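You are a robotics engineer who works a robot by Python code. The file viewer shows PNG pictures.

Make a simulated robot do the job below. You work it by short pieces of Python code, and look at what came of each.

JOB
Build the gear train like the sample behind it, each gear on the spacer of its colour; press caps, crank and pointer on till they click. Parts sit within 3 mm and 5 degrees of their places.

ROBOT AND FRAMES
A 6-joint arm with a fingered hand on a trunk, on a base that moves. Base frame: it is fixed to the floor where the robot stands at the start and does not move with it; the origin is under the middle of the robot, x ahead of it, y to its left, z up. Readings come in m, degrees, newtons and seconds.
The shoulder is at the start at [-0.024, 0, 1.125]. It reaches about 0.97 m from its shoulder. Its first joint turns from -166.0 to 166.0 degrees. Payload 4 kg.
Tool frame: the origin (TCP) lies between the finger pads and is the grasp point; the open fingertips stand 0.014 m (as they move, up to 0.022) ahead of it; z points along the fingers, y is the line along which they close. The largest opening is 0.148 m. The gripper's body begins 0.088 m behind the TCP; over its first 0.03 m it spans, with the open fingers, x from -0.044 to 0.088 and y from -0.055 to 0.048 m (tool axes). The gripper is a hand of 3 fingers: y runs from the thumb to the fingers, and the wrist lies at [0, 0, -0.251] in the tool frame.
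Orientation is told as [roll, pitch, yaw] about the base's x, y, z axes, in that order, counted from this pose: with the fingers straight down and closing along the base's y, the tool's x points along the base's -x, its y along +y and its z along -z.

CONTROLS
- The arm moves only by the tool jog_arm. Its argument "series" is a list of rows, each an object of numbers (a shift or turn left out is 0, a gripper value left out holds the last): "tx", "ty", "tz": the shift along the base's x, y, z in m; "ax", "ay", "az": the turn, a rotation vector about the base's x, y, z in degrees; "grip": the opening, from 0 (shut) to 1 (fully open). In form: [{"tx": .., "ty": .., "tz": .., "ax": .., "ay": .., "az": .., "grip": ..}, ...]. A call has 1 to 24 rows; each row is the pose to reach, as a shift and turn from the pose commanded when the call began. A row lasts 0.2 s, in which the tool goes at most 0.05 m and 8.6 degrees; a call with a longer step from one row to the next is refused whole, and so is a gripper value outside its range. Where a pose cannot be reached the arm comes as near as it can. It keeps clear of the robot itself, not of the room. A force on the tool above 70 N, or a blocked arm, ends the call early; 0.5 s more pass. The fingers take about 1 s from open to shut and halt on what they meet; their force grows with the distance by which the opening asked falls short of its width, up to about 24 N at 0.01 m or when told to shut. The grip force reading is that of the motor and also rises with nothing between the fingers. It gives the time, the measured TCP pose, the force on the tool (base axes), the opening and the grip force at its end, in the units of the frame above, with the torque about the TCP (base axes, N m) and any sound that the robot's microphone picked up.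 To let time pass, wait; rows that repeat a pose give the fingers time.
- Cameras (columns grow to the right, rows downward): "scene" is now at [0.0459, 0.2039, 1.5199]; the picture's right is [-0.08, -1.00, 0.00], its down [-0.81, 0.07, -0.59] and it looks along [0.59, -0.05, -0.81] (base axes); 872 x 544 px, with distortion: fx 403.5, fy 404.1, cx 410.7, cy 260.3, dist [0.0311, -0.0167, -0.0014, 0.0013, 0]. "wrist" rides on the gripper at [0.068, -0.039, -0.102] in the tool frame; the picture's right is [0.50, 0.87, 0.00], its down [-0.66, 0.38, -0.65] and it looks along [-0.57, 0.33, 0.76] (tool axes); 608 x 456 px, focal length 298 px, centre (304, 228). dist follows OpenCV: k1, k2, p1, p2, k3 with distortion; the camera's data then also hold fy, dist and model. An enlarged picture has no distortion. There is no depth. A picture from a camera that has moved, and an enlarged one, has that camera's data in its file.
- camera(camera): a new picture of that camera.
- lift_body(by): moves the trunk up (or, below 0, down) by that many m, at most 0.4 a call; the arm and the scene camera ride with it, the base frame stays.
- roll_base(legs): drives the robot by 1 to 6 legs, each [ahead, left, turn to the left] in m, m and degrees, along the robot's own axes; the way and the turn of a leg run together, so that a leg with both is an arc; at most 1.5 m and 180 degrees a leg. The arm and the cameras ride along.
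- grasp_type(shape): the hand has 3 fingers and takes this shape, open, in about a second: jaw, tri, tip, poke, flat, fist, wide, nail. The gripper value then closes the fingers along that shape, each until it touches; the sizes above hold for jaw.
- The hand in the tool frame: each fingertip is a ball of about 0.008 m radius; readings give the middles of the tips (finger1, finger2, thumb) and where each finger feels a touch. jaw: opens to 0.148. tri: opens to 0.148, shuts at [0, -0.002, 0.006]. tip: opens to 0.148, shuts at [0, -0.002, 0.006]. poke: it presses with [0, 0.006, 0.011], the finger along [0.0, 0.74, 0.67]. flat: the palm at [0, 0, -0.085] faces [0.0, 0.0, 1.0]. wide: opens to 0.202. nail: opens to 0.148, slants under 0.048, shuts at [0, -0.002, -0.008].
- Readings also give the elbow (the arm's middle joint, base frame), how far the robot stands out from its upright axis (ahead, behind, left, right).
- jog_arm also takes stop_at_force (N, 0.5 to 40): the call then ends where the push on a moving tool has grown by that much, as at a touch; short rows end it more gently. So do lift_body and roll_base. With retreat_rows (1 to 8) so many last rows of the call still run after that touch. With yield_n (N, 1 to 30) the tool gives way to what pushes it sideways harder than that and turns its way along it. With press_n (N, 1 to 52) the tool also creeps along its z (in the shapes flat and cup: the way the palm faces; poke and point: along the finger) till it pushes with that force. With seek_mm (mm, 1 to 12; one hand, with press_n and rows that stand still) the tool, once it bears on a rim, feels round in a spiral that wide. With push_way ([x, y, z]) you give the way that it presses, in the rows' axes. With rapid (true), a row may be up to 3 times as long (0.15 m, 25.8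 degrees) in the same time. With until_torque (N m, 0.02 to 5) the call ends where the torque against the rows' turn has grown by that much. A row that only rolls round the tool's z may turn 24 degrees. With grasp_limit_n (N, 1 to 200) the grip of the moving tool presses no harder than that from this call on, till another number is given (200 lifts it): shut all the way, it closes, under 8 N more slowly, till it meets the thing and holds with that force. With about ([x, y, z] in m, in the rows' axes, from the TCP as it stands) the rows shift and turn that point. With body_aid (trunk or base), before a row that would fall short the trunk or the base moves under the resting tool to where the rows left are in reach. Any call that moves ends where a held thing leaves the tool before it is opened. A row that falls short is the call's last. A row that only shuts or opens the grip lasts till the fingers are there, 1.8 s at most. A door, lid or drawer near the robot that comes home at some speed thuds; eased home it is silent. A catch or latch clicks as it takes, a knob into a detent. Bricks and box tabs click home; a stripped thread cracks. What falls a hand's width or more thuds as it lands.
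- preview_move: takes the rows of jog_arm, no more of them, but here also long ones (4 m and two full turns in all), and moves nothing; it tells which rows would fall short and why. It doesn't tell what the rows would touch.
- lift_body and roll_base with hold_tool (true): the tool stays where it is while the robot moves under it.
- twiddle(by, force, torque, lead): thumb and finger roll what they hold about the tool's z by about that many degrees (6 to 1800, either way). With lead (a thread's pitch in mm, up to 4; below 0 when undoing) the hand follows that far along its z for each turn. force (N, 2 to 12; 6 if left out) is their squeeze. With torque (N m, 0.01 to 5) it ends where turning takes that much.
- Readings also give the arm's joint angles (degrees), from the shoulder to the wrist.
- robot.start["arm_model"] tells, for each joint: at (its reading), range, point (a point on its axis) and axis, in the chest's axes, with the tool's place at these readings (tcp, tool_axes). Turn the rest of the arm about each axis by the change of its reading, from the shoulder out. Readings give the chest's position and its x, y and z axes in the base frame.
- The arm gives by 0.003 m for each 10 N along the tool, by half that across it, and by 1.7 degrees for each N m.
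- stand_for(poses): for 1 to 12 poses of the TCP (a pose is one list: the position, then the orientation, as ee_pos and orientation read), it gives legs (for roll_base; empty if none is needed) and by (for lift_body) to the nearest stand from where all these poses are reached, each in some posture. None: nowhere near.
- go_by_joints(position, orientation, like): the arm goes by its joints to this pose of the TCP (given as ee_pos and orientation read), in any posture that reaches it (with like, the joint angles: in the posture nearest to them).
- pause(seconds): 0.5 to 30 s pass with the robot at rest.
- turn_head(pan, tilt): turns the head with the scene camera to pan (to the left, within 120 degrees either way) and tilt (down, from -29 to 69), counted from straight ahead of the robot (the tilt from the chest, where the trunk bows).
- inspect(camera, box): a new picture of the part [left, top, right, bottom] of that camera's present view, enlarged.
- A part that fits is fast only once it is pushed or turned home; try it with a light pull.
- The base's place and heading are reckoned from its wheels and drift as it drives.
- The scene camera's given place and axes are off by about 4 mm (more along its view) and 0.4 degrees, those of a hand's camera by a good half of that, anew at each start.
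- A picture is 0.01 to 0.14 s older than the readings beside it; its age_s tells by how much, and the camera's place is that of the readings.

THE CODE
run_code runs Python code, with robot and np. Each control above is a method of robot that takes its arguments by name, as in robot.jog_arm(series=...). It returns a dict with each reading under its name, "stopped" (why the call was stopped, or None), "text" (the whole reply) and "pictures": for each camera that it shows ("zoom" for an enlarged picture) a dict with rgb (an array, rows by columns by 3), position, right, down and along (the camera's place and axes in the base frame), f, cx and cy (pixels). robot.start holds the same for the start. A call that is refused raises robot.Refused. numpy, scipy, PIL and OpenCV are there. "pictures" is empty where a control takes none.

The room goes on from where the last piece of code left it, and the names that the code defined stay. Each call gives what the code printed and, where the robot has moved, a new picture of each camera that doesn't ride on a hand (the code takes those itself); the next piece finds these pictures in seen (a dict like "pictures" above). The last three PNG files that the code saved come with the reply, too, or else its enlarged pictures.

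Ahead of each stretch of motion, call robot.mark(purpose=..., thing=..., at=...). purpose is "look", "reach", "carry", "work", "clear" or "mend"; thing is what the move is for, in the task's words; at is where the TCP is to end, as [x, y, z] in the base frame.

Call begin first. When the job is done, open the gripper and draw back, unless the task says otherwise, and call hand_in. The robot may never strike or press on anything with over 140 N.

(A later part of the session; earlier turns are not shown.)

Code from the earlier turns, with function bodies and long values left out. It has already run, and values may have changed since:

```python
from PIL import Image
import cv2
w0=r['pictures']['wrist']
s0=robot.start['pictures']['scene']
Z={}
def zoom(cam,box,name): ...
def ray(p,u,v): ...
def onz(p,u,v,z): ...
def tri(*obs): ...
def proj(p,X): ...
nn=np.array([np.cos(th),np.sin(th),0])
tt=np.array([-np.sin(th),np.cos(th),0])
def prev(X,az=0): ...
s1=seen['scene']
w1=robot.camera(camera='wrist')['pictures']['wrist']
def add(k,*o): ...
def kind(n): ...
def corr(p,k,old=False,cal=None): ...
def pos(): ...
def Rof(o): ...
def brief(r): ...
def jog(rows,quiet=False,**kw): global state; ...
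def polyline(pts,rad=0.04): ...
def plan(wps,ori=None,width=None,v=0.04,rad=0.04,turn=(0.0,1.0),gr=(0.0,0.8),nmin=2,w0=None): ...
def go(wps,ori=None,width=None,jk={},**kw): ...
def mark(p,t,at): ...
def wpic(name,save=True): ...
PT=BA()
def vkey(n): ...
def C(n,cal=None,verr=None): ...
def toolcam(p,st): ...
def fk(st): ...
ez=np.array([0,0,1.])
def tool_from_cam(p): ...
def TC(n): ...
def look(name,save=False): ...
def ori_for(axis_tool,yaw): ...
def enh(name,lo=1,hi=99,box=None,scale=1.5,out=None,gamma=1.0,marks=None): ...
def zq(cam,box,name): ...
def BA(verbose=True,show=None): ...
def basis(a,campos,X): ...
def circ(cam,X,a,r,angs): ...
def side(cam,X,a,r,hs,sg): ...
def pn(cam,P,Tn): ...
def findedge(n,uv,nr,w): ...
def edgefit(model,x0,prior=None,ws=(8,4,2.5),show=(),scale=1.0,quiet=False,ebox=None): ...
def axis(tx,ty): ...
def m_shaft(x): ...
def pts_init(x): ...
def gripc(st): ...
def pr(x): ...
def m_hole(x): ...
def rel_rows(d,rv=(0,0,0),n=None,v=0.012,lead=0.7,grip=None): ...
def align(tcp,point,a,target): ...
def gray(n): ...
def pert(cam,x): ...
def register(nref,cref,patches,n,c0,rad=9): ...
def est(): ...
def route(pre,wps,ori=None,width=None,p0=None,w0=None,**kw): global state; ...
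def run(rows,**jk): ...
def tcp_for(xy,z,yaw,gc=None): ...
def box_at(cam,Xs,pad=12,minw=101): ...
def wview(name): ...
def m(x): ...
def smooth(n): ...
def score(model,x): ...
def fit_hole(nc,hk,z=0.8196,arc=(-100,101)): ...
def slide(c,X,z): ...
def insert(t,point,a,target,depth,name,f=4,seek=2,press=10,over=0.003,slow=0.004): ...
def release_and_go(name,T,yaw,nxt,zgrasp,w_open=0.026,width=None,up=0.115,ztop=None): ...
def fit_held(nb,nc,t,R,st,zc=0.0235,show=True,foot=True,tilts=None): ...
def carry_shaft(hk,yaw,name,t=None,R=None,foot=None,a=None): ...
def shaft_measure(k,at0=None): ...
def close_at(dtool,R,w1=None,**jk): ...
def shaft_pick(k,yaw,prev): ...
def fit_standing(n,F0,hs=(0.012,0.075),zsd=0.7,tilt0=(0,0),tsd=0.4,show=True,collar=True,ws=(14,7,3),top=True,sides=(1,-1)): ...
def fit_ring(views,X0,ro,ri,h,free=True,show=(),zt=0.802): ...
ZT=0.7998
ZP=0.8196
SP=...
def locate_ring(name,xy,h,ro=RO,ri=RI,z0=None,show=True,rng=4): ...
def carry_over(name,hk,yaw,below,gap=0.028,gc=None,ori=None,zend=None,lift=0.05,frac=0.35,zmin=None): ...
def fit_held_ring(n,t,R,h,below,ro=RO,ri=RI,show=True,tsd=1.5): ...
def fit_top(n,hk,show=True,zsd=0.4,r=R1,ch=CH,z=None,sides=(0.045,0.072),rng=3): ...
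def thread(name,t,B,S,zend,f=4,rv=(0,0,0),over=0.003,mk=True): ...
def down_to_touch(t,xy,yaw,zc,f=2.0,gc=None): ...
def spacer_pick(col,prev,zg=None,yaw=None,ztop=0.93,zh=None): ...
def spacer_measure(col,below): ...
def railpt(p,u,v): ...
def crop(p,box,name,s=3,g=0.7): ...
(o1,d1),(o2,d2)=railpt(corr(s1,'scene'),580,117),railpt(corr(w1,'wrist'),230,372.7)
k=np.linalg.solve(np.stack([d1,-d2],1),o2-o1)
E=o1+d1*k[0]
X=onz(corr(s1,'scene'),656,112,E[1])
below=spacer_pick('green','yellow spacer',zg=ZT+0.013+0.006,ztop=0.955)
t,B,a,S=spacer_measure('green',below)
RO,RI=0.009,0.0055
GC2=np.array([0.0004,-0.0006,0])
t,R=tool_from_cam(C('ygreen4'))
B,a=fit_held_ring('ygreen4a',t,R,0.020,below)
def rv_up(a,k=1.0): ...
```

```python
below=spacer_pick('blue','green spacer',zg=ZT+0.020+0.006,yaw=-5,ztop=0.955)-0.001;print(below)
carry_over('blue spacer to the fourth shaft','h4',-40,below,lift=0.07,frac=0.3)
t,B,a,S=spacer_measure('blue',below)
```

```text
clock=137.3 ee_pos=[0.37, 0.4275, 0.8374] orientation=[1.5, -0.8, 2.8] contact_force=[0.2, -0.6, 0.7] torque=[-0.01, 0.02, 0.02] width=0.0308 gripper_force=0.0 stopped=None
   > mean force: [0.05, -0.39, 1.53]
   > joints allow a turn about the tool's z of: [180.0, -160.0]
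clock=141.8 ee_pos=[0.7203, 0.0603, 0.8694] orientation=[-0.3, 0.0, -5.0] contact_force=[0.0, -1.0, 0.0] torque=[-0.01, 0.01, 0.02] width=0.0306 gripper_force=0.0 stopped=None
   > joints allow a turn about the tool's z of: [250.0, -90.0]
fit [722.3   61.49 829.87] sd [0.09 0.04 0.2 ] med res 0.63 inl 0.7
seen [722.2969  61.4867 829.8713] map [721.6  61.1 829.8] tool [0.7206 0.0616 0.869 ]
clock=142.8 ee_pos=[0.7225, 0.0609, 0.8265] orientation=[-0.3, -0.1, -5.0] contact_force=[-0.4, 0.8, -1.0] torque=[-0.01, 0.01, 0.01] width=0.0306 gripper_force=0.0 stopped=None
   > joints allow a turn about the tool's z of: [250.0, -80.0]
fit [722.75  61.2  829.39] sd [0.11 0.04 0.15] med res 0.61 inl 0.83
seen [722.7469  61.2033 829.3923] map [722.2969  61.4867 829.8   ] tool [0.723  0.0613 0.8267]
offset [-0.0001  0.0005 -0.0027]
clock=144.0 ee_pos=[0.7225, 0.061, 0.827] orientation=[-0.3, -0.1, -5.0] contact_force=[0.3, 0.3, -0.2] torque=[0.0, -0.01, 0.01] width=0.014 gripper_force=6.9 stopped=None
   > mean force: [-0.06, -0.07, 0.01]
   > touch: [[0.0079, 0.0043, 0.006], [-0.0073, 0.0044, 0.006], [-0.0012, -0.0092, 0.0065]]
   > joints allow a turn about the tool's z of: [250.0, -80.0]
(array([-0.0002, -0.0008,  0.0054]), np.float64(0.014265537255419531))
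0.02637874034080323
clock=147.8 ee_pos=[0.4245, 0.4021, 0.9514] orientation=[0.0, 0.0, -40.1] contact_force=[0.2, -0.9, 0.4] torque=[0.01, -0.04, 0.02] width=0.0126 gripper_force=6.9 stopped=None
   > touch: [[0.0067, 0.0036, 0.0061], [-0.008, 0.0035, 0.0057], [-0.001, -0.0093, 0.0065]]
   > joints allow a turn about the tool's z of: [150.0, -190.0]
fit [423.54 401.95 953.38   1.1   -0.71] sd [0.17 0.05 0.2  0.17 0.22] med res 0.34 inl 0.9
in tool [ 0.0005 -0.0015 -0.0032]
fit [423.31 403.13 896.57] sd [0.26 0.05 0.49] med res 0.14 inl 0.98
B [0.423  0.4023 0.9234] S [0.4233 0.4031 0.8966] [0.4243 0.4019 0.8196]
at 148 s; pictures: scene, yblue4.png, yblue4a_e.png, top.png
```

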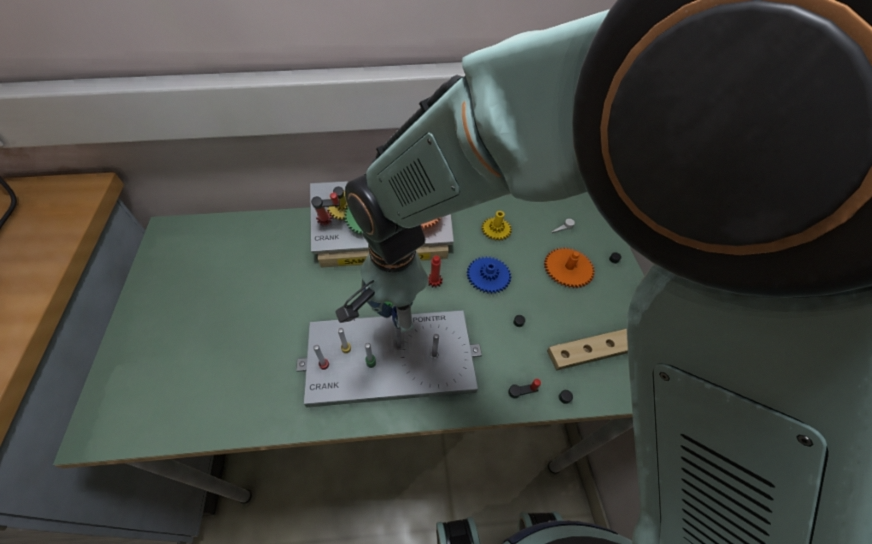

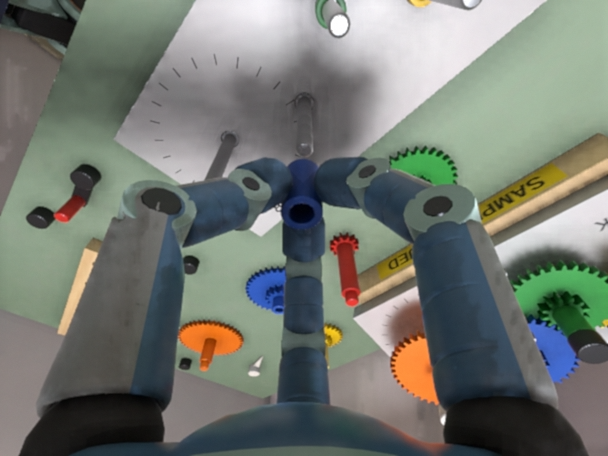

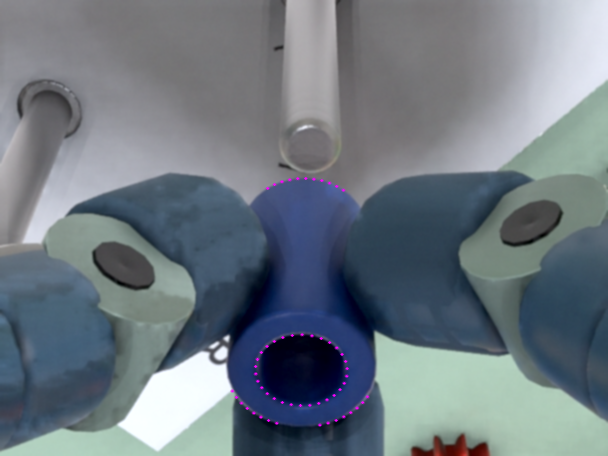

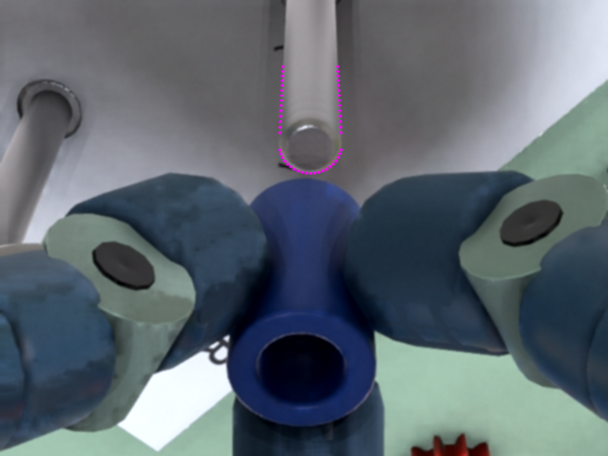

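```python
left=thread('blue spacer down the fourth shaft',t,B,S,ZP,rv=rv_up(a,0.7))
def vline(*obs):
    A=[];b=[]
    for p,u,v in obs:
        o,d=ray(p,u,v);n_=np.array([-d[1],d[0]]);n_/=np.linalg.norm(n_);A.append(n_);b.append(n_@o[:2])
    x=np.linalg.lstsq(np.array(A),np.array(b),rcond=None)[0];return x,np.array(A)@x-b
S1,S0=corr(s1,'scene'),corr(s0,'scene',True)
x,e=vline((S1,688,20),(S1,637,115),(S1,602,188),(S0,391,70),(S0,390,120),(C('y10'),359.3,365),(C('y10'),363.3,410))
th=np.radians(34.85+0.74);nn=np.array([np.cos(th),np.sin(th),0]);tt=np.array([-np.sin(th),np.cos(th),0])
print('corner n,t',x@nn[:2],x@tt[:2],e)
for k in('tcorner','sp_org','sh5','capC','sp_red','ptr'): print(k,PT[k]@nn,PT[k]@tt)
for uv in [(470,335),(575,445)]: print('skirting foot',onz(S0,*uv,0)@tt)
for uv in [(236,5),(256,130)]: print('skirting foot w',onz(corr(w0,'wrist',True),*uv,0)@tt)
crop(Z['yr1'],(150,0,350,150),'c1',s=4,g=0.6);crop(s0,(620,0,872,330),'c2',s=3,g=0.6)
```

```text
clock=152.8 ee_pos=[0.4255, 0.4029, 0.8465] orientation=[0.2, -0.9, -40.1] contact_force=[-0.6, 0.2, 2.6] torque=[0.0, -0.02, 0.0] width=0.0134 gripper_force=7.3 stopped=None
   > touch: [[0.0069, 0.0043, 0.0061], [-0.0072, 0.0039, 0.0057], [-0.001, -0.0087, 0.0058]]
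   > joints allow a turn about the tool's z of: [150.0, -190.0]
left to go -0.0004
corner n,t 1.0145355419993825 -0.4919257436474009 [-0.001  -0.0045  0.0011  0.0071 -0.0027 -0.002   0.002 ]
tcorner 0.4294197430238471 -0.44799576957507614
sp_org 0.6641207775761386 -0.4234692394398301
sh5 0.5657568967761641 -0.3996442644133906
capC 0.7484652995526395 -0.40248583958821266
sp_red 0.46399565767045214 -0.37176531107850624
ptr 0.8536516966012261 -0.33504183821533773
skirting foot -0.5079451247009457
skirting foot -0.49469609364692096
skirting foot w -0.5119823349063959
skirting foot w -0.525798129868669
at 153 s; pictures: scene, c1.png, c2.png
```

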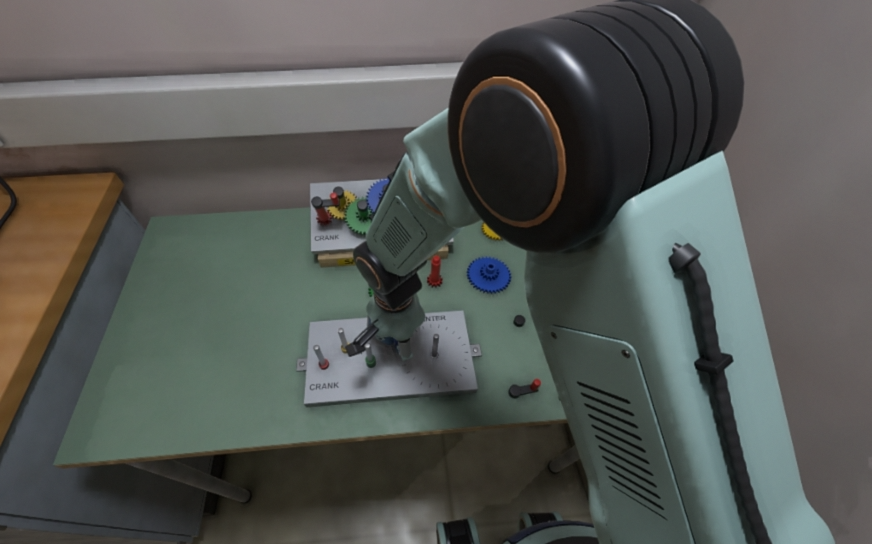

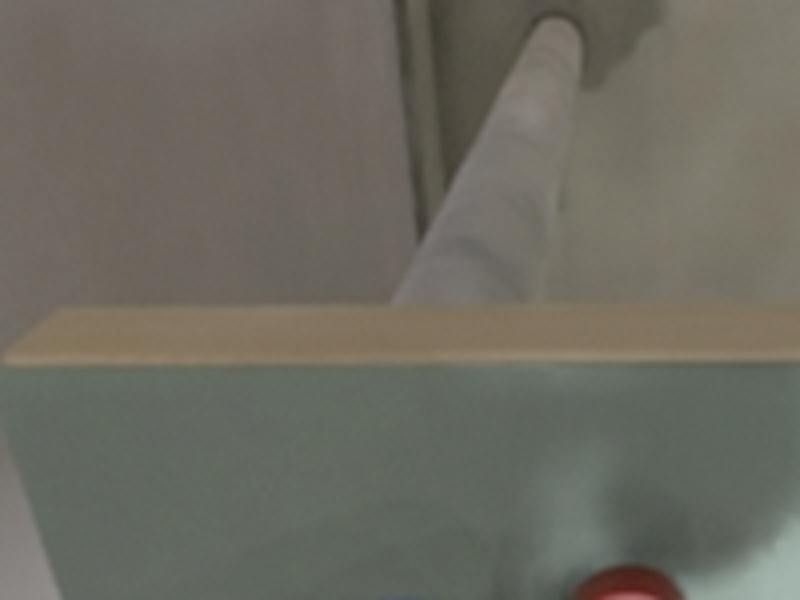

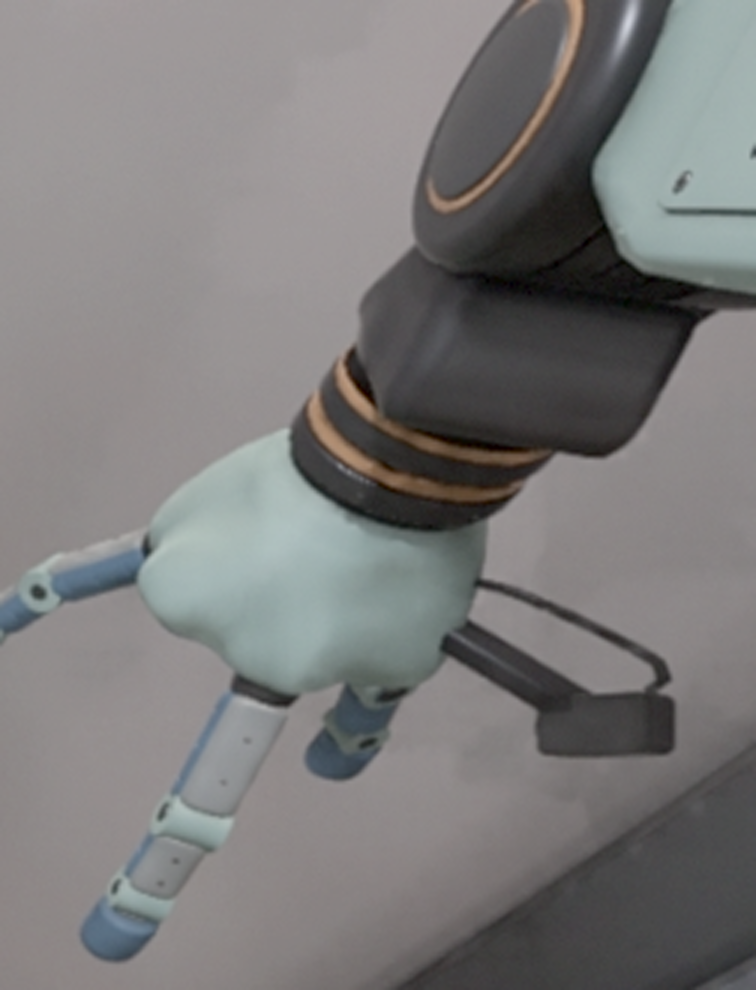

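```python
xy,h,hk,_=SP['orange'];yaw=-22;zg=ZT+0.026+0.006
T=tcp_for(np.array(xy)+tt[:2]*0.012,ZT+h+0.045,yaw,GC2)
release_and_go('blue spacer',T,yaw,'orange spacer',zg,w_open=0.030,up=0.12,ztop=0.955)
X,t,R=locate_ring('yorange1',xy,h,show=True);assert np.linalg.norm(X[:2]-xy)<0.004
r=jog(rel_rows(tcp_for(X[:2],zg,yaw,GC2)-t,v=0.009,lead=0.42),stop_at_force=5);assert r['stopped'] is None
X2,t,R=locate_ring('yorange2',X[:2],h);off=R.T@(X2-t)-GC2;print('offset',off);assert np.linalg.norm(off[:2])<0.003
r=close_at(off[:2],R,grasp_limit_n=7);assert 0.012<gripc(r)[1]<0.018 and r['gripper_force']>4
below=est()[2]-ZT-0.0005
carry_over('orange spacer to the pointer shaft','h5',0,below,gap=0.032,lift=0.08,frac=0.3)
t,B,a,S=spacer_measure('orange',below)
```

```text
clock=153.8 ee_pos=[0.4263, 0.403, 0.8449] orientation=[0.2, -0.9, -40.1] contact_force=[0.0, 0.3, 0.2] torque=[-0.01, 0.04, 0.01] width=0.0302 gripper_force=0.1 stopped=None
   > mean force: [-0.25, -0.01, 1.08]
   > joints allow a turn about the tool's z of: [150.0, -190.0]
clock=158.2 ee_pos=[0.7792, 0.0527, 0.8861] orientation=[0.1, 0.1, -22.0] contact_force=[-0.3, 0.1, -0.3] torque=[0.02, -0.02, 0.01] width=0.0303 gripper_force=0.1 stopped=None
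   > joints allow a turn about the tool's z of: [240.0, -100.0]
fit [787.65  43.32 840.23] sd [0.12 0.03 0.25] med res 0.52 inl 0.79
seen [787.6517  43.3223 840.2309] map [785.6  42.4 839.8] tool [0.7792 0.0528 0.8849]
clock=160.9 ee_pos=[0.7877, 0.0431, 0.8328] orientation=[0.1, 0.1, -22.0] contact_force=[0.3, -0.5, 0.2] torque=[-0.02, 0.0, 0.0] width=0.0303 gripper_force=0.1 stopped=None
   > joints allow a turn about the tool's z of: [240.0, -100.0]
fit [786.9   43.36 839.73] sd [0.07 0.02 0.09] med res 0.25 inl 0.89
seen [786.8986  43.3594 839.7336] map [787.6517  43.3223 839.8   ] tool [0.787  0.0437 0.8312]
offset [-0.0005  0.0002 -0.0085]
clock=162.2 ee_pos=[0.7877, 0.0431, 0.833] orientation=[0.1, 0.0, -22.0] contact_force=[-0.2, -0.2, 0.0] torque=[0.02, 0.04, 0.0] width=0.0135 gripper_force=6.7 stopped=None
   > mean force: [0.0, -0.19, 0.27]
   > touch: [[0.0076, 0.0058, 0.0056], [-0.0073, 0.0035, 0.0059], [-0.0011, -0.0082, 0.0065]]
   > joints allow a turn about the tool's z of: [240.0, -100.0]
(array([ 0.0004, -0.    ,  0.0061]), np.float64(0.014473458959360858))
clock=166.1 ee_pos=[0.4432, 0.3372, 0.9591] orientation=[0.0, -0.2, 0.1] contact_force=[0.3, 0.4, 0.5] torque=[0.0, -0.01, -0.01] width=0.0138 gripper_force=6.9 stopped=None
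   > touch: [[0.0073, 0.0061, 0.0048], [-0.0075, 0.0046, 0.0063], [-0.0009, -0.0079, 0.005]]
   > joints allow a turn about the tool's z of: [200.0, -140.0]
fit [444.65 338.11 966.15  -0.29   2.2 ] sd [0.21 0.12 0.27 0.2  0.21] med res 0.46 inl 0.81
in tool [-0.0012  0.0012 -0.0072]
fit [442.27 336.52 896.69] sd [0.18 0.11 0.4 ] med res 0.23 inl 0.92
B [0.4448 0.3366 0.9262] S [0.4423 0.3365 0.8967] [0.4423 0.3366 0.8196]
at 166 s; pictures: scene, yorange4.png, yorange4a_e.png, top.png
```

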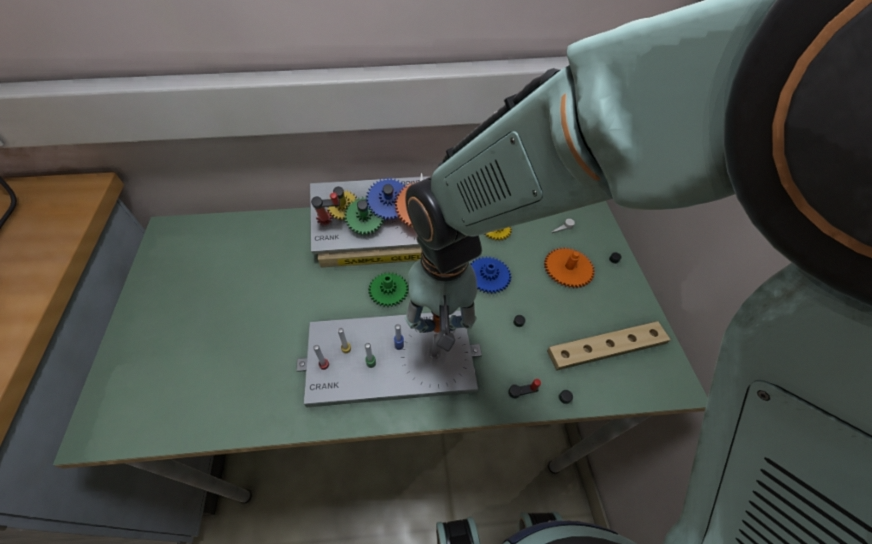

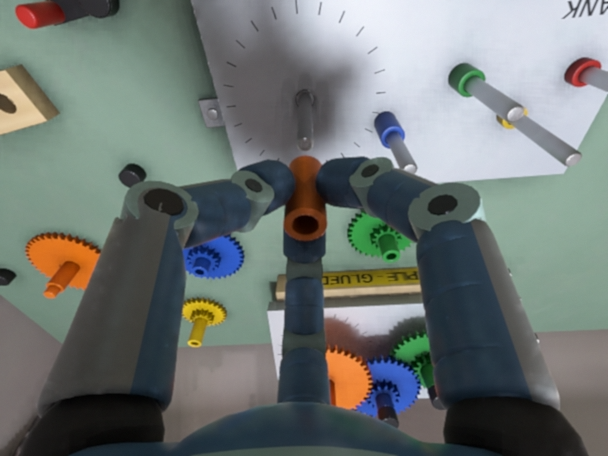

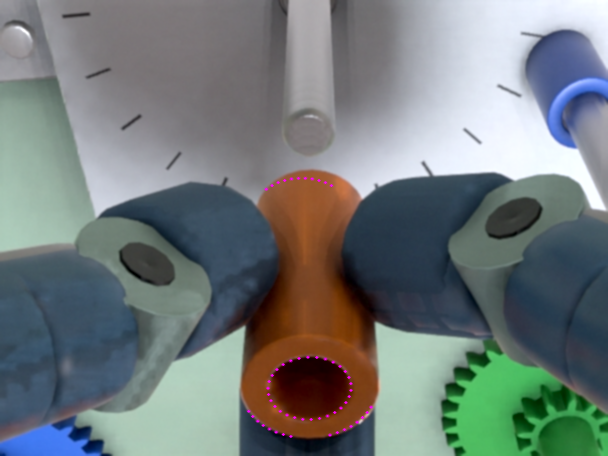

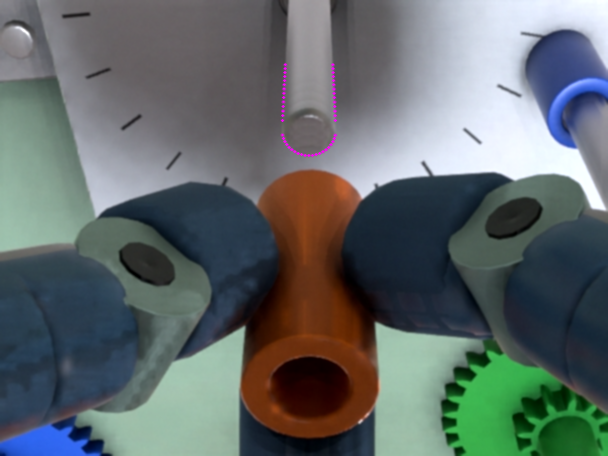

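```python
def fit_held_ring(n,t,R,h,below,ro=RO,ri=RI,show=True,tsd=3,barc=35):
    cam=C(n)
    def m(x):
        Bm=x[:3]/1000;a=axis(x[3],x[4]);X=Bm+a*h
        out=[(n,cam,*circ(cam,X,a,ro,np.r_[112:165:7,196:249:7])),(n,cam,*circ(cam,Bm,a,ro,np.r_[-barc:barc+1:4]))]
        if ri: out+=[(n,cam,*circ(cam,X,a,ri,np.r_[0:360:12]))]
        return out
    G=t+R@(GC2+[0,0,0.0055]);best=None
    for tx in(-4,-2,0,2,4):
        for ty in(-4,-2,0,2,4):
            a=axis(tx,ty);x0=np.r_[(G-a*(below-0.0055))*1000,tx,ty]
            x=max([x0+[dx,dy,0,0,0] for dx in np.arange(-1.5,1.6,0.5) for dy in np.arange(-1.5,1.6,0.5)],key=lambda x:score(m,x));s=score(m,x)
            if best is None or s>best[0]: best=(s,x)
    def pr(x):
        a=axis(x[3],x[4]);return np.r_[(x[:3]+(a*(below-0.0055)-G)*1000)/[0.7,0.7,0.6],x[3:]/tsd]
    x=edgefit(m,best[1],prior=pr,ws=(7,4,2.5),show=[n] if show else []);print('prior',pr(x))
    return x[:3]/1000,axis(x[3],x[4])
t,R=tool_from_cam(C('yorange4'))
B,a=fit_held_ring('yorange4a',t,R,0.040,below-0.0008);print(B,t[2]-B[2],below)
```

```text
fit [441.77 336.59 928.34   1.83   0.95] sd [0.1  0.1  0.21 0.15 0.15] med res 0.24 inl 0.91
prior [-0.8311  1.0305 -0.6121  0.6097  0.3167]
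[0.4418 0.3366 0.9283] 0.03057424841443135 0.0310199359549595
at 166 s; pictures: yorange4a_e.png
```

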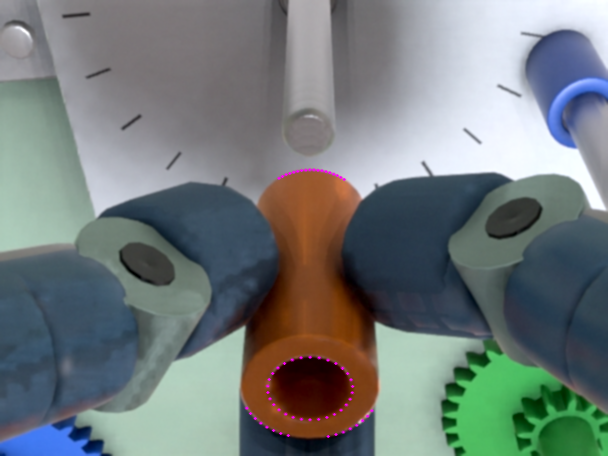

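```python
left=thread('orange spacer down the pointer shaft',t,B,S,ZP,rv=rv_up(a,0.9))
wpic('yo5')
def ortho(n,centre,z,half=0.06,res=0.0002,cam=None):
    cam=cam or C(n);g=np.arange(-half,half,res);xx,yy=np.meshgrid(g,-g)
    P=np.stack([centre[0]+xx.ravel(),centre[1]+yy.ravel(),np.full(xx.size,z)],1);uv=proj(cam,P).reshape(*xx.shape,2).astype(np.float32)
    return cv2.remap(Z[n]['rgb'],uv[...,0],uv[...,1],cv2.INTER_CUBIC)
ims=[ortho('tE',PT['g_red'],0.808,0.03,0.00015),ortho('tE',PT['g_yel'],0.808,0.045,0.000225),ortho('tE',PT['g_grn'],0.808,0.05,0.00025)]
ims2=[ortho('tE',PT['g_blu'],0.808,0.06,0.0003),ortho('tD',PT['g_org'],0.808,0.06,0.0003),ortho('xD',PT['g_org'],0.808,0.06,0.0003)]
W=np.vstack([np.hstack([m[:400,:400] for m in ims]),np.hstack([m[:400,:400] for m in ims2])]);Image.fromarray(((W/255.)**0.7*255).astype(np.uint8)).save('ortho.png')
```

```text
clock=171.8 ee_pos=[0.4425, 0.3371, 0.8504] orientation=[0.8, -1.4, 0.1] contact_force=[-0.3, 0.2, 1.7] torque=[-0.01, 0.0, -0.03] width=0.0153 gripper_force=6.9 stopped=stopped in row 14: the force on the tool changed by as much as was asked; the commanded pose now lies on the row's line, as far along as the tool got
   > touch: [[0.0067, 0.006, 0.0052], [-0.008, 0.0047, 0.0051], [-0.0009, -0.0083, 0.0045]]
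   > joints allow a turn about the tool's z of: [190.0, -150.0]
   > stopped in row 14: the force on the tool changed by as much as was asked; the commanded pose now lies on the row's line, as far along as the tool got
left to go -0.0009
at 172 s; pictures: scene, yo5.png, ortho.png
```

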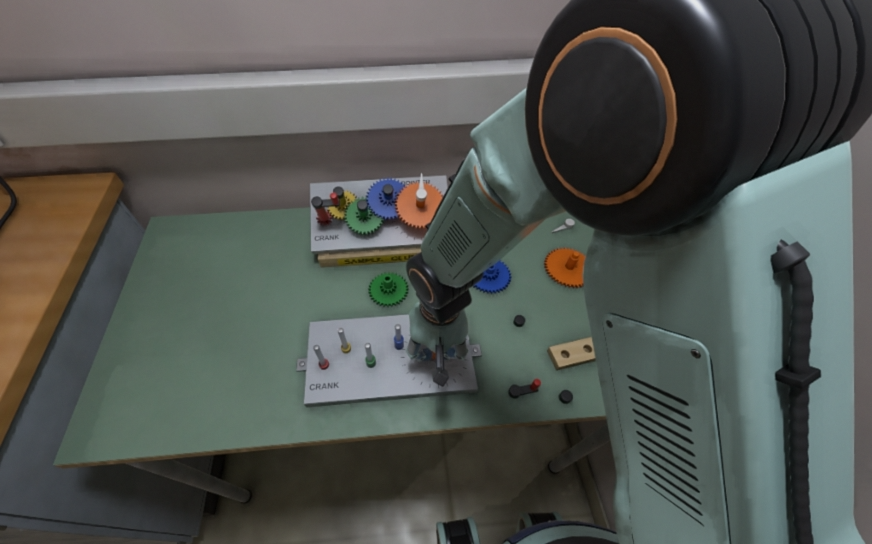

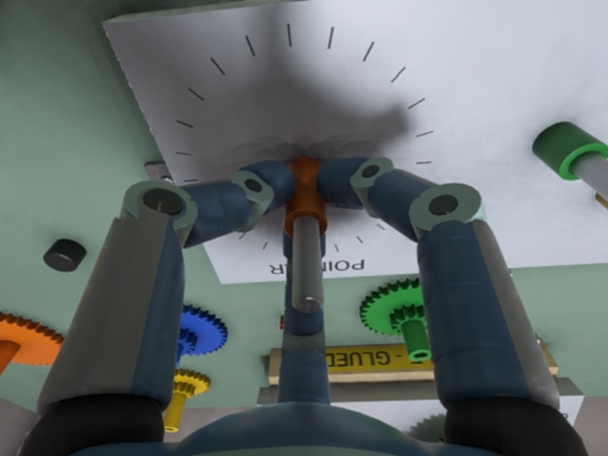

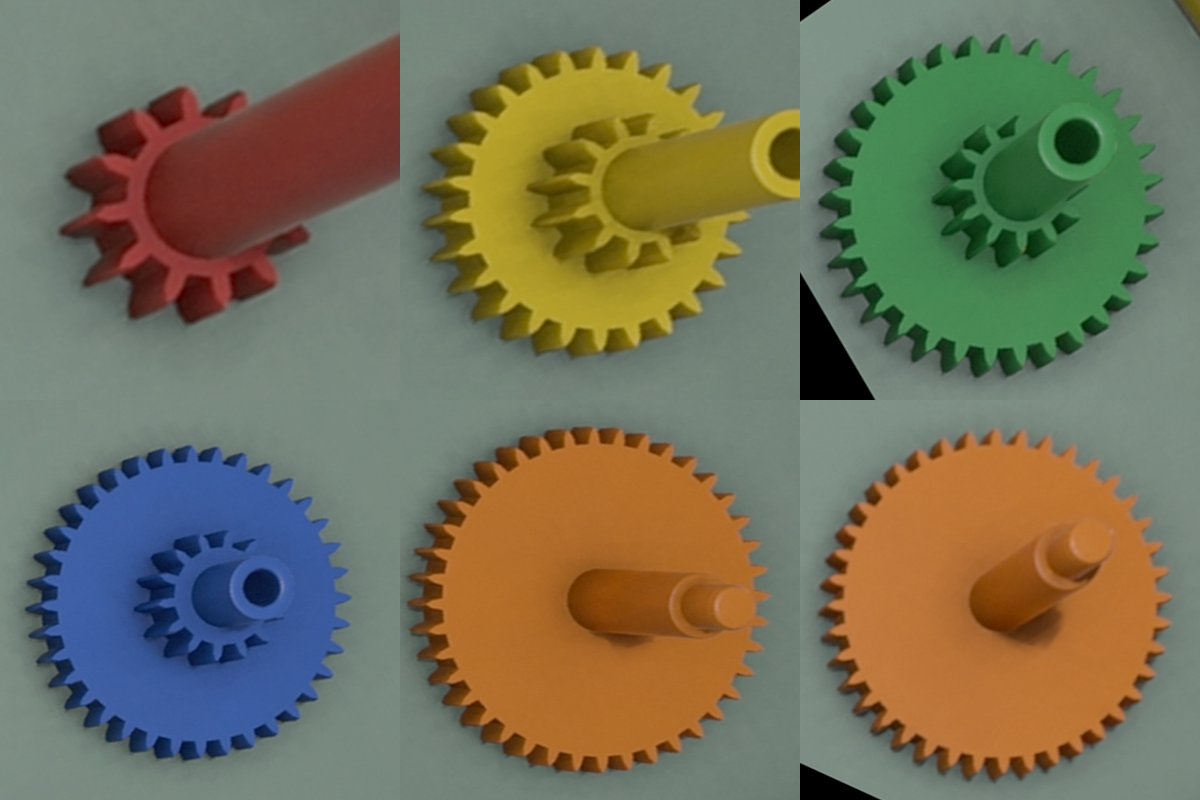

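```python
MOD=0.0025
GEAR=dict(red=dict(N=12,n=None,H=0.0735,hk='h1',sp=0.010,xy=PT['g_red'][:2],yaw=5),
 yellow=dict(N=26,n=12,H=0.055,hk='h2',sp=0.010,xy=PT['g_yel'][:2],yaw=-45),
 green=dict(N=32,n=12,H=0.045,hk='h3',sp=0.020,xy=PT['g_grn'][:2],yaw=3),
 blue=dict(N=36,n=14,H=0.035,hk='h4',sp=0.030,xy=PT['g_blu'][:2],yaw=-45),
 orange=dict(N=40,n=None,H=0.042,hk='h5',sp=0.040,xy=PT['g_org'][:2],yaw=5))
TS=np.array([1.6,1.25,0.45,2.0]) # half widths at root, pitch, tip; addendum (mm)
def teeth(X,a,N,ph,ts=None,sel=None,root=True):
    ts=TS if ts is None else ts
    e1=np.array([1.,0,0]);e1=e1-a*(e1@a);e1/=np.linalg.norm(e1);e2=np.cross(a,e1);rp=N*MOD/2
    ks=np.arange(N) if sel is None else np.array(sel);t=np.radians(ph+360*ks/N)[:,None];u=np.cos(t)*e1+np.sin(t)*e2;w=np.cross(a,u);P=[];T=[]
    for dr in(-2.0,-0.8,0.5,1.3):
        hw=np.interp(dr,[-3.1,0,ts[3]],ts[:3]);sl=(ts[1]-ts[0])/3.1 if dr<0 else (ts[2]-ts[1])/ts[3]
        for s in(1,-1): P.append(X+u*(rp+dr/1000)+w*s*hw/1000);T.append(u+w*s*sl)
    if root:
        t=np.radians(ph+360*(ks+0.5)/N)[:,None];u=np.cos(t)*e1+np.sin(t)*e2;P.append(X+u*(rp-0.0031));T.append(np.cross(a,u))
    return np.vstack(P),np.vstack(T)
def cat(n,cam,*parts): return [(n,cam,*p) for p in parts]
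def fit_gear_table(col,views,free=True,show=()):
    g=GEAR[col];cams={n:C(n) for n in views}
    def m(x):
        out=[]
        for n,cam in cams.items():
            X=x[:3]/1000
            out+=cat(n,cam,teeth(X,ez,g['N'],x[3],x[4:8]))
        return out
    x0=np.r_[g['xy']*1000,ZT*1000+8,0,TS]
    x=max([x0+[dx,dy,0,p,0,0,0,0] for dx in(-1,0,1) for dy in(-1,0,1) for p in np.linspace(0,360/g['N'],10,endpoint=False)],key=lambda x:score(m,x))
    return edgefit(m,x,prior=lambda x:np.r_[(x[4:]-TS)/0.3,(x[2]-x0[2])/1],ws=(3,2.5,2),show=show)
xg=fit_gear_table('green',['tE','sD','xE'],show=['tE'])
xb=fit_gear_table('blue',['tE','sD','wC'])
xy_=fit_gear_table('yellow',['tE','sC','xD'])
xo=fit_gear_table('orange',['tD','sC','xD'],show=['xD'])
X,e=tri((C('tF'),643,212),(C('xE'),211,291));print('sample orange centre n,t,z',X@nn,X@tt,X[2],e,'axis',(PT['S_ptr']-X)/np.linalg.norm(PT['S_ptr']-X)@nn)
for k in('g_red','g_grn','g_blu','g_yel','S_cap3','S_pc','S_crank'): print(k,PT[k]@nn,PT[k]@tt,PT[k][2])
```

```text
fit [527.   491.69 807.28   8.3    1.9    1.21   0.18   1.91] sd [0.05 0.04 0.08 0.03 0.07 0.05 0.19 0.34] med res 0.38 inl 0.93
fit [666.65 326.42 807.64   1.62   1.9    1.17   0.31   1.95] sd [0.07 0.03 0.08 0.02 0.06 0.04 0.15 0.3 ] med res 0.27 inl 0.96
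fit [793.82 364.3  807.14   7.12   1.86   1.19   0.48   2.01] sd [0.1  0.04 0.11 0.04 0.08 0.06 0.12 0.29] med res 0.37 inl 0.96
fit [771.49 186.11 807.15   1.42   1.91   1.18   0.45   2.  ] sd [0.06 0.02 0.06 0.02 0.05 0.03 0.11 0.28] med res 0.17 inl 0.99
sample orange centre n,t,z 0.835650324970759 0.015318773409415044 0.9245105638076027 [0.00039137701672481526, 0.000391377016724652] axis -0.31678619897262833
g_red 0.7269138706004536 -0.005652906469628035 0.8832697014783005
g_grn 0.7145375105088152 0.09288581263658405 0.8443078546642938
g_blu 0.7328756399879702 -0.12280131351966292 0.8338983580120032
g_yel 0.8564266089803093 -0.16573595998008966 0.8549360941156492
S_cap3 0.8219033967051724 0.13180797479404033 0.9482666044340198
S_pc 0.7907154491564539 0.24721478552976622 0.8531139584245783
S_crank 0.820035684666903 0.21626216501656403 0.9670758221927995
at 172 s; pictures: tE_e.png, xD_e.png
```

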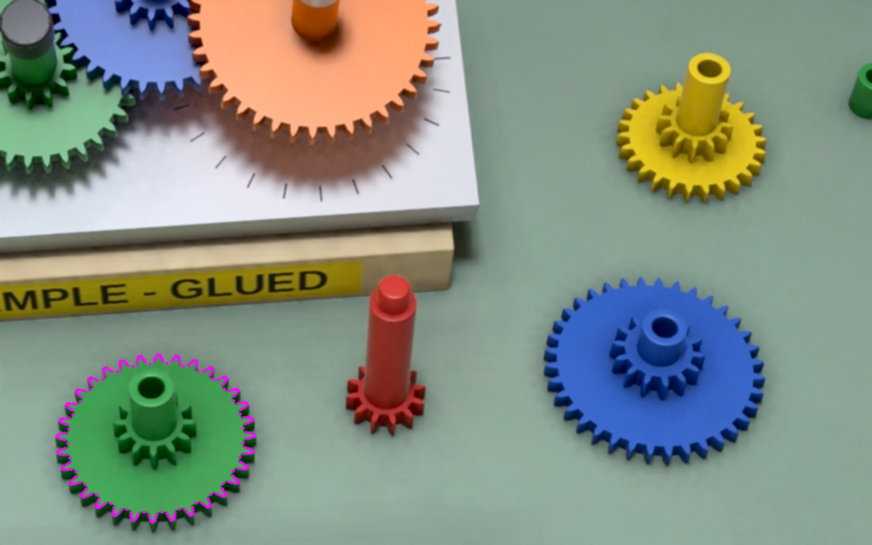

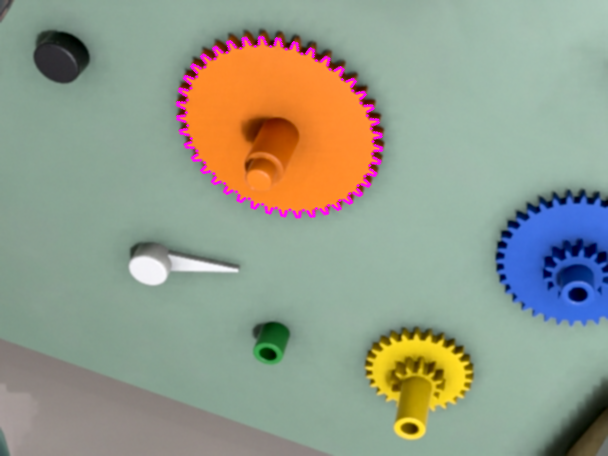

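```python
TS=np.array([1.9,1.18,0.42,2.0]);WT=0.0077;PTOP=0.0177
for k,x in dict(green=xg,blue=xb,yellow=xy_,orange=xo).items(): GEAR[k]['xy']=x[:2]/1000;GEAR[k]['ph']=x[3]
g=GEAR['red'];yaw=-54
T=tcp_for(g['xy'],0.912,yaw,GC2)
release_and_go('orange spacer',T,yaw,'red gear',0.851,w_open=0.032,up=0.105,ztop=0.95)
c,t,R=wview('yR1');Image.fromarray(Z['yR1']['rgb']).save('yR1.png')
zq('wrist',box_at(c,[np.r_[g['xy'],ZT],np.r_[g['xy'],0.884]],pad=28),'yR1a');enh('yR1a',scale=1,gamma=0.8)
```

```text
clock=172.9 ee_pos=[0.4424, 0.3371, 0.85] orientation=[0.8, -1.4, 0.1] contact_force=[-0.2, 0.7, -0.4] torque=[-0.03, -0.01, -0.03] width=0.0332 gripper_force=0.0 stopped=None
   > mean force: [0.02, 0.23, 0.75]
   > joints allow a turn about the tool's z of: [190.0, -150.0]
clock=175.9 ee_pos=[0.5955, 0.4177, 0.9125] orientation=[-0.1, -0.4, -54.1] contact_force=[-0.7, -1.1, -0.4] torque=[0.04, -0.01, 0.01] width=0.0325 gripper_force=0.1 stopped=None
   > joints allow a turn about the tool's z of: [150.0, -180.0]
at 176 s; pictures: scene, yR1.png, yR1a_e.png
```

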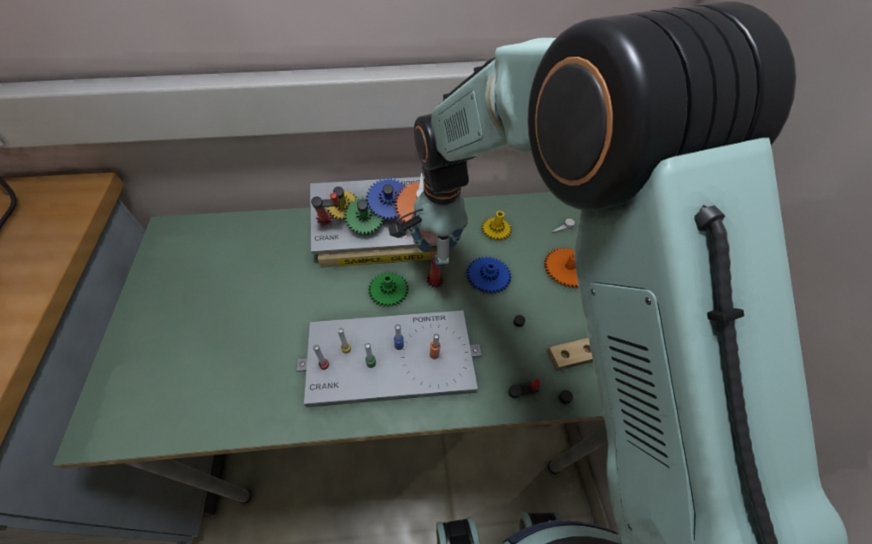

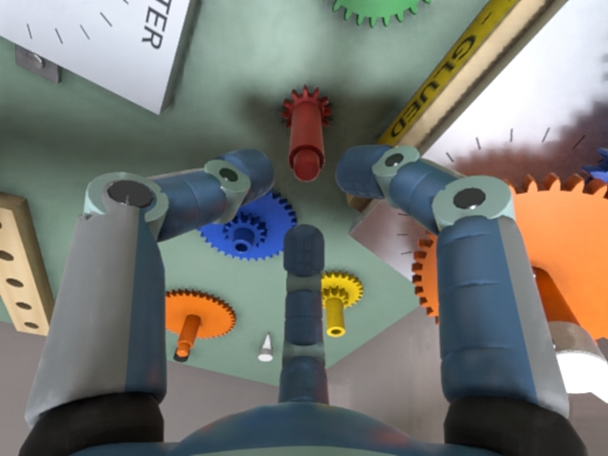

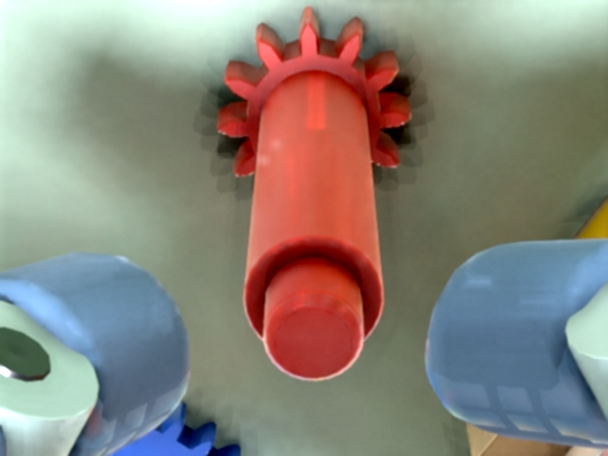

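```python
def hidden_by_hub(cam,P,B,a,H,r=0.0098):
    d=cam['position']-P;hid=np.zeros(len(P),bool)
    for s in np.linspace(0,0.7,71):
        Q=P+d*s-B;h=Q@a;hid|=(h<H)&(np.linalg.norm(Q-h[:,None]*a,axis=1)<r)
    return hid
def gear_model(n,col,x0,hub=(0.012,0.07),top=True,keep=None,pinion=True,wheel=True,rh=0.009):
    """x: bottom centre (mm), tilts, wheel phase, pinion phase"""
    g=GEAR[col];cam=C(n);H=g['H'];Hs=g.get('Hs',H)
    def raw(x):
        B=x[:3]/1000;a=axis(x[3],x[4]);out=[]
        if wheel: out.append(('t',teeth(B+a*WT,a,g['N'],x[5])))
        if g['n'] and pinion: out.append(('t',teeth(B+a*PTOP,a,g['n'],x[6])))
        if hub: out+=[('h',side(cam,B,a,rh,np.linspace(*hub,20),s)) for s in(1,-1)]
        if top and 'Hs' in g: out+=[('h',circ(cam,B+a*H,a,rh,np.r_[95:126:6,235:266:6])),('h',circ(cam,B+a*(Hs-0.0005),a,g['rs'],np.r_[110:251:10]))]
        elif top: out+=[('h',circ(cam,B+a*H,a,rh,np.r_[100:261:8])),('h',circ(cam,B+a*H,a,RI,np.r_[0:360:15]))]
        return out
    B=x0[:3]/1000;a=axis(x0[3],x0[4]);masks=[];Hh,Ww=Z[n]['rgb'].shape[:2]
    for k,(P,T) in raw(x0):
        uv=np.atleast_2d(proj(cam,P));mk=(uv[:,0]>4)&(uv[:,0]<Ww-5)&(uv[:,1]>4)&(uv[:,1]<Hh-5)
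        if k=='t': mk&=~hidden_by_hub(cam,P,B,a,Hs)
        if keep is not None: mk&=keep(uv,P)
        masks.append(mk)
    return lambda x:[(n,cam,P[mk],T[mk]) for (k,(P,T)),mk in zip(raw(x),masks) if mk.sum()>1]
GEAR['red'].update(Hs=0.0835,rs=0.006);GEAR['orange'].update(Hs=0.0515,rs=0.006)
cam=C('yR1a');g=GEAR['red']
def m(x):
    B=x[:3]/1000;H,Hs,rs,rh,wt=x[4:9]/1000
    P,T=teeth(B+ez*wt,ez,12,x[3],sel=range(-3,4))
    return cat('yR1a',cam,(P,T),*[side(cam,B,ez,rh,np.linspace(0.015,0.07,20),s) for s in(1,-1)],circ(cam,B+ez*H,ez,rh,np.r_[95:126:6,235:266:6,-60:61:10]),circ(cam,B+ez*(Hs-0.0005),ez,rs,np.r_[110:251:10]))
x0=np.r_[g['xy']*1000,ZT*1000,156,73.5,83.5,6,9,7.7]
x=max([x0+[dx,dy,0,p,0,0,0,0,0] for dx in np.arange(-2,2.1,.5) for dy in np.arange(-2,2.1,.5) for p in (-4,-2,0,2,4)],key=lambda x:score(m,x))
x=edgefit(m,x,prior=lambda x:np.r_[(x[2]-x0[2])/0.1,(x[8]-7.7)/0.1,(x[4:8]-x0[4:8])/3],ws=(12,7,4,3),show=['yR1a']);print(t,g['xy'])
```

```text
fit [594.66 419.71 799.79 159.69  71.75  81.99   6.06   9.59   7.69] sd [0.06 0.03 0.1  0.12 0.15 0.23 0.1  0.02 0.1 ] med res 0.32 inl 0.83
[0.5964 0.418  0.9114] [0.5944 0.4185]
at 176 s; pictures: yR1a_e.png
```

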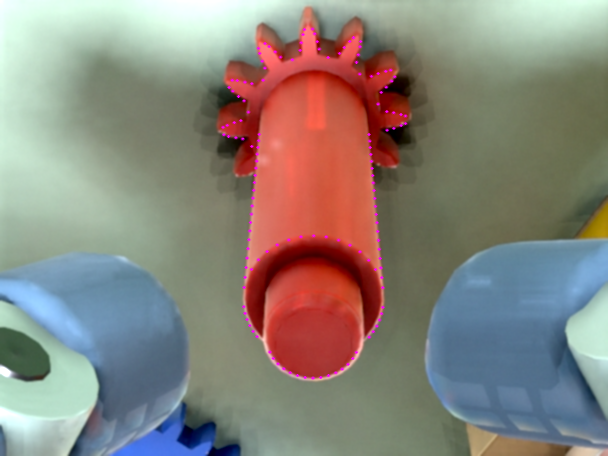

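```python
RHUB=0.00955
GEAR['red'].update(H=0.072,Hs=0.082);GEAR['orange'].update(H=0.042,Hs=0.052)
Xg=x[:2]/1000;phR=x[3]
r=jog(rel_rows(tcp_for(Xg,0.851,yaw,GC2)-t,v=0.012,lead=0.35),stop_at_force=5);assert r['stopped'] is None
def locate_gear(name,col,xy,ph,hub,top=True,rng=2.4,show=True,pad=25,keep=None,pinion=False,allph=False):
    g=GEAR[col];c,t,R=wview(name);n=name+'a';ro=g['N']*MOD/2
    zq('wrist',box_at(c,[np.r_[xy,ZT]+ro*np.array([np.cos(k),np.sin(k),0]) for k in np.arange(0,6.3,0.5)]+[np.r_[xy,ZT+g.get('Hs',g['H'])]],pad=pad),n)
    x0=np.r_[np.array(xy)*1000,ZT*1000,0,0,ph,0];m=gear_model(n,col,x0,hub=hub,top=top,keep=keep,pinion=pinion,rh=RHUB)
    dp=np.linspace(-0.5,0.5,12,endpoint=False)*360/g['N'] if allph else np.array([-0.1,0,0.1])*360/g['N']
    x=max([x0+[dx,dy,0,0,0,p,0] for dx in np.arange(-rng,rng+.1,.6) for dy in np.arange(-rng,rng+.1,.6) for p in dp],key=lambda x:score(m,x))
    x=edgefit(m,x,prior=lambda x:np.r_[(x[2]-x0[2])/0.4,x[3:5]/0.05,x[6]],ws=(4,3,2.5),show=[n] if show else [])
    print('tool',t);return x,t,R
x,t,R=locate_gear('yR2','red',Xg,phR,(0.02,0.07))
off=R.T@(x[:3]/1000-t)-GC2;print(off);assert np.linalg.norm(off[:2])<0.003
r=close_at(off[:2],R,grasp_limit_n=7);below=est()[2]-ZT-0.0005;print(below)
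wpic('yR3')
```

```text
clock=178.7 ee_pos=[0.5924, 0.4201, 0.8517] orientation=[0.0, -0.4, -54.1] contact_force=[-1.3, -0.4, 0.4] torque=[-0.03, 0.02, 0.03] width=0.0325 gripper_force=0.0 stopped=None
   > joints allow a turn about the tool's z of: [150.0, -180.0]
fit [593.34 420.1  800.4    0.02   0.   159.36   0.  ] sd [0.08 0.05 0.14 0.06 0.04 0.18 1.  ] med res 0.44 inl 0.75
tool [0.5941 0.4201 0.8519]
[ 0.0007 -0.0001  0.0515]
clock=180.4 ee_pos=[0.5931, 0.4223, 0.8516] orientation=[0.0, -0.4, -54.1] contact_force=[-0.2, 1.0, 0.1] torque=[-0.02, 0.0, -0.04] width=0.0123 gripper_force=5.0 stopped=None
   > touch: [[0.0054, 0.0039, 0.0062], [-0.0091, 0.0046, 0.0059], [-0.0019, -0.009, 0.0058]]
   > joints allow a turn about the tool's z of: [150.0, -180.0]
(array([-0.002 , -0.0002,  0.0053]), np.float64(0.014406685180538002))
0.05147035921087989
at 180 s; pictures: scene, yR2a_e.png, yR3.png
```

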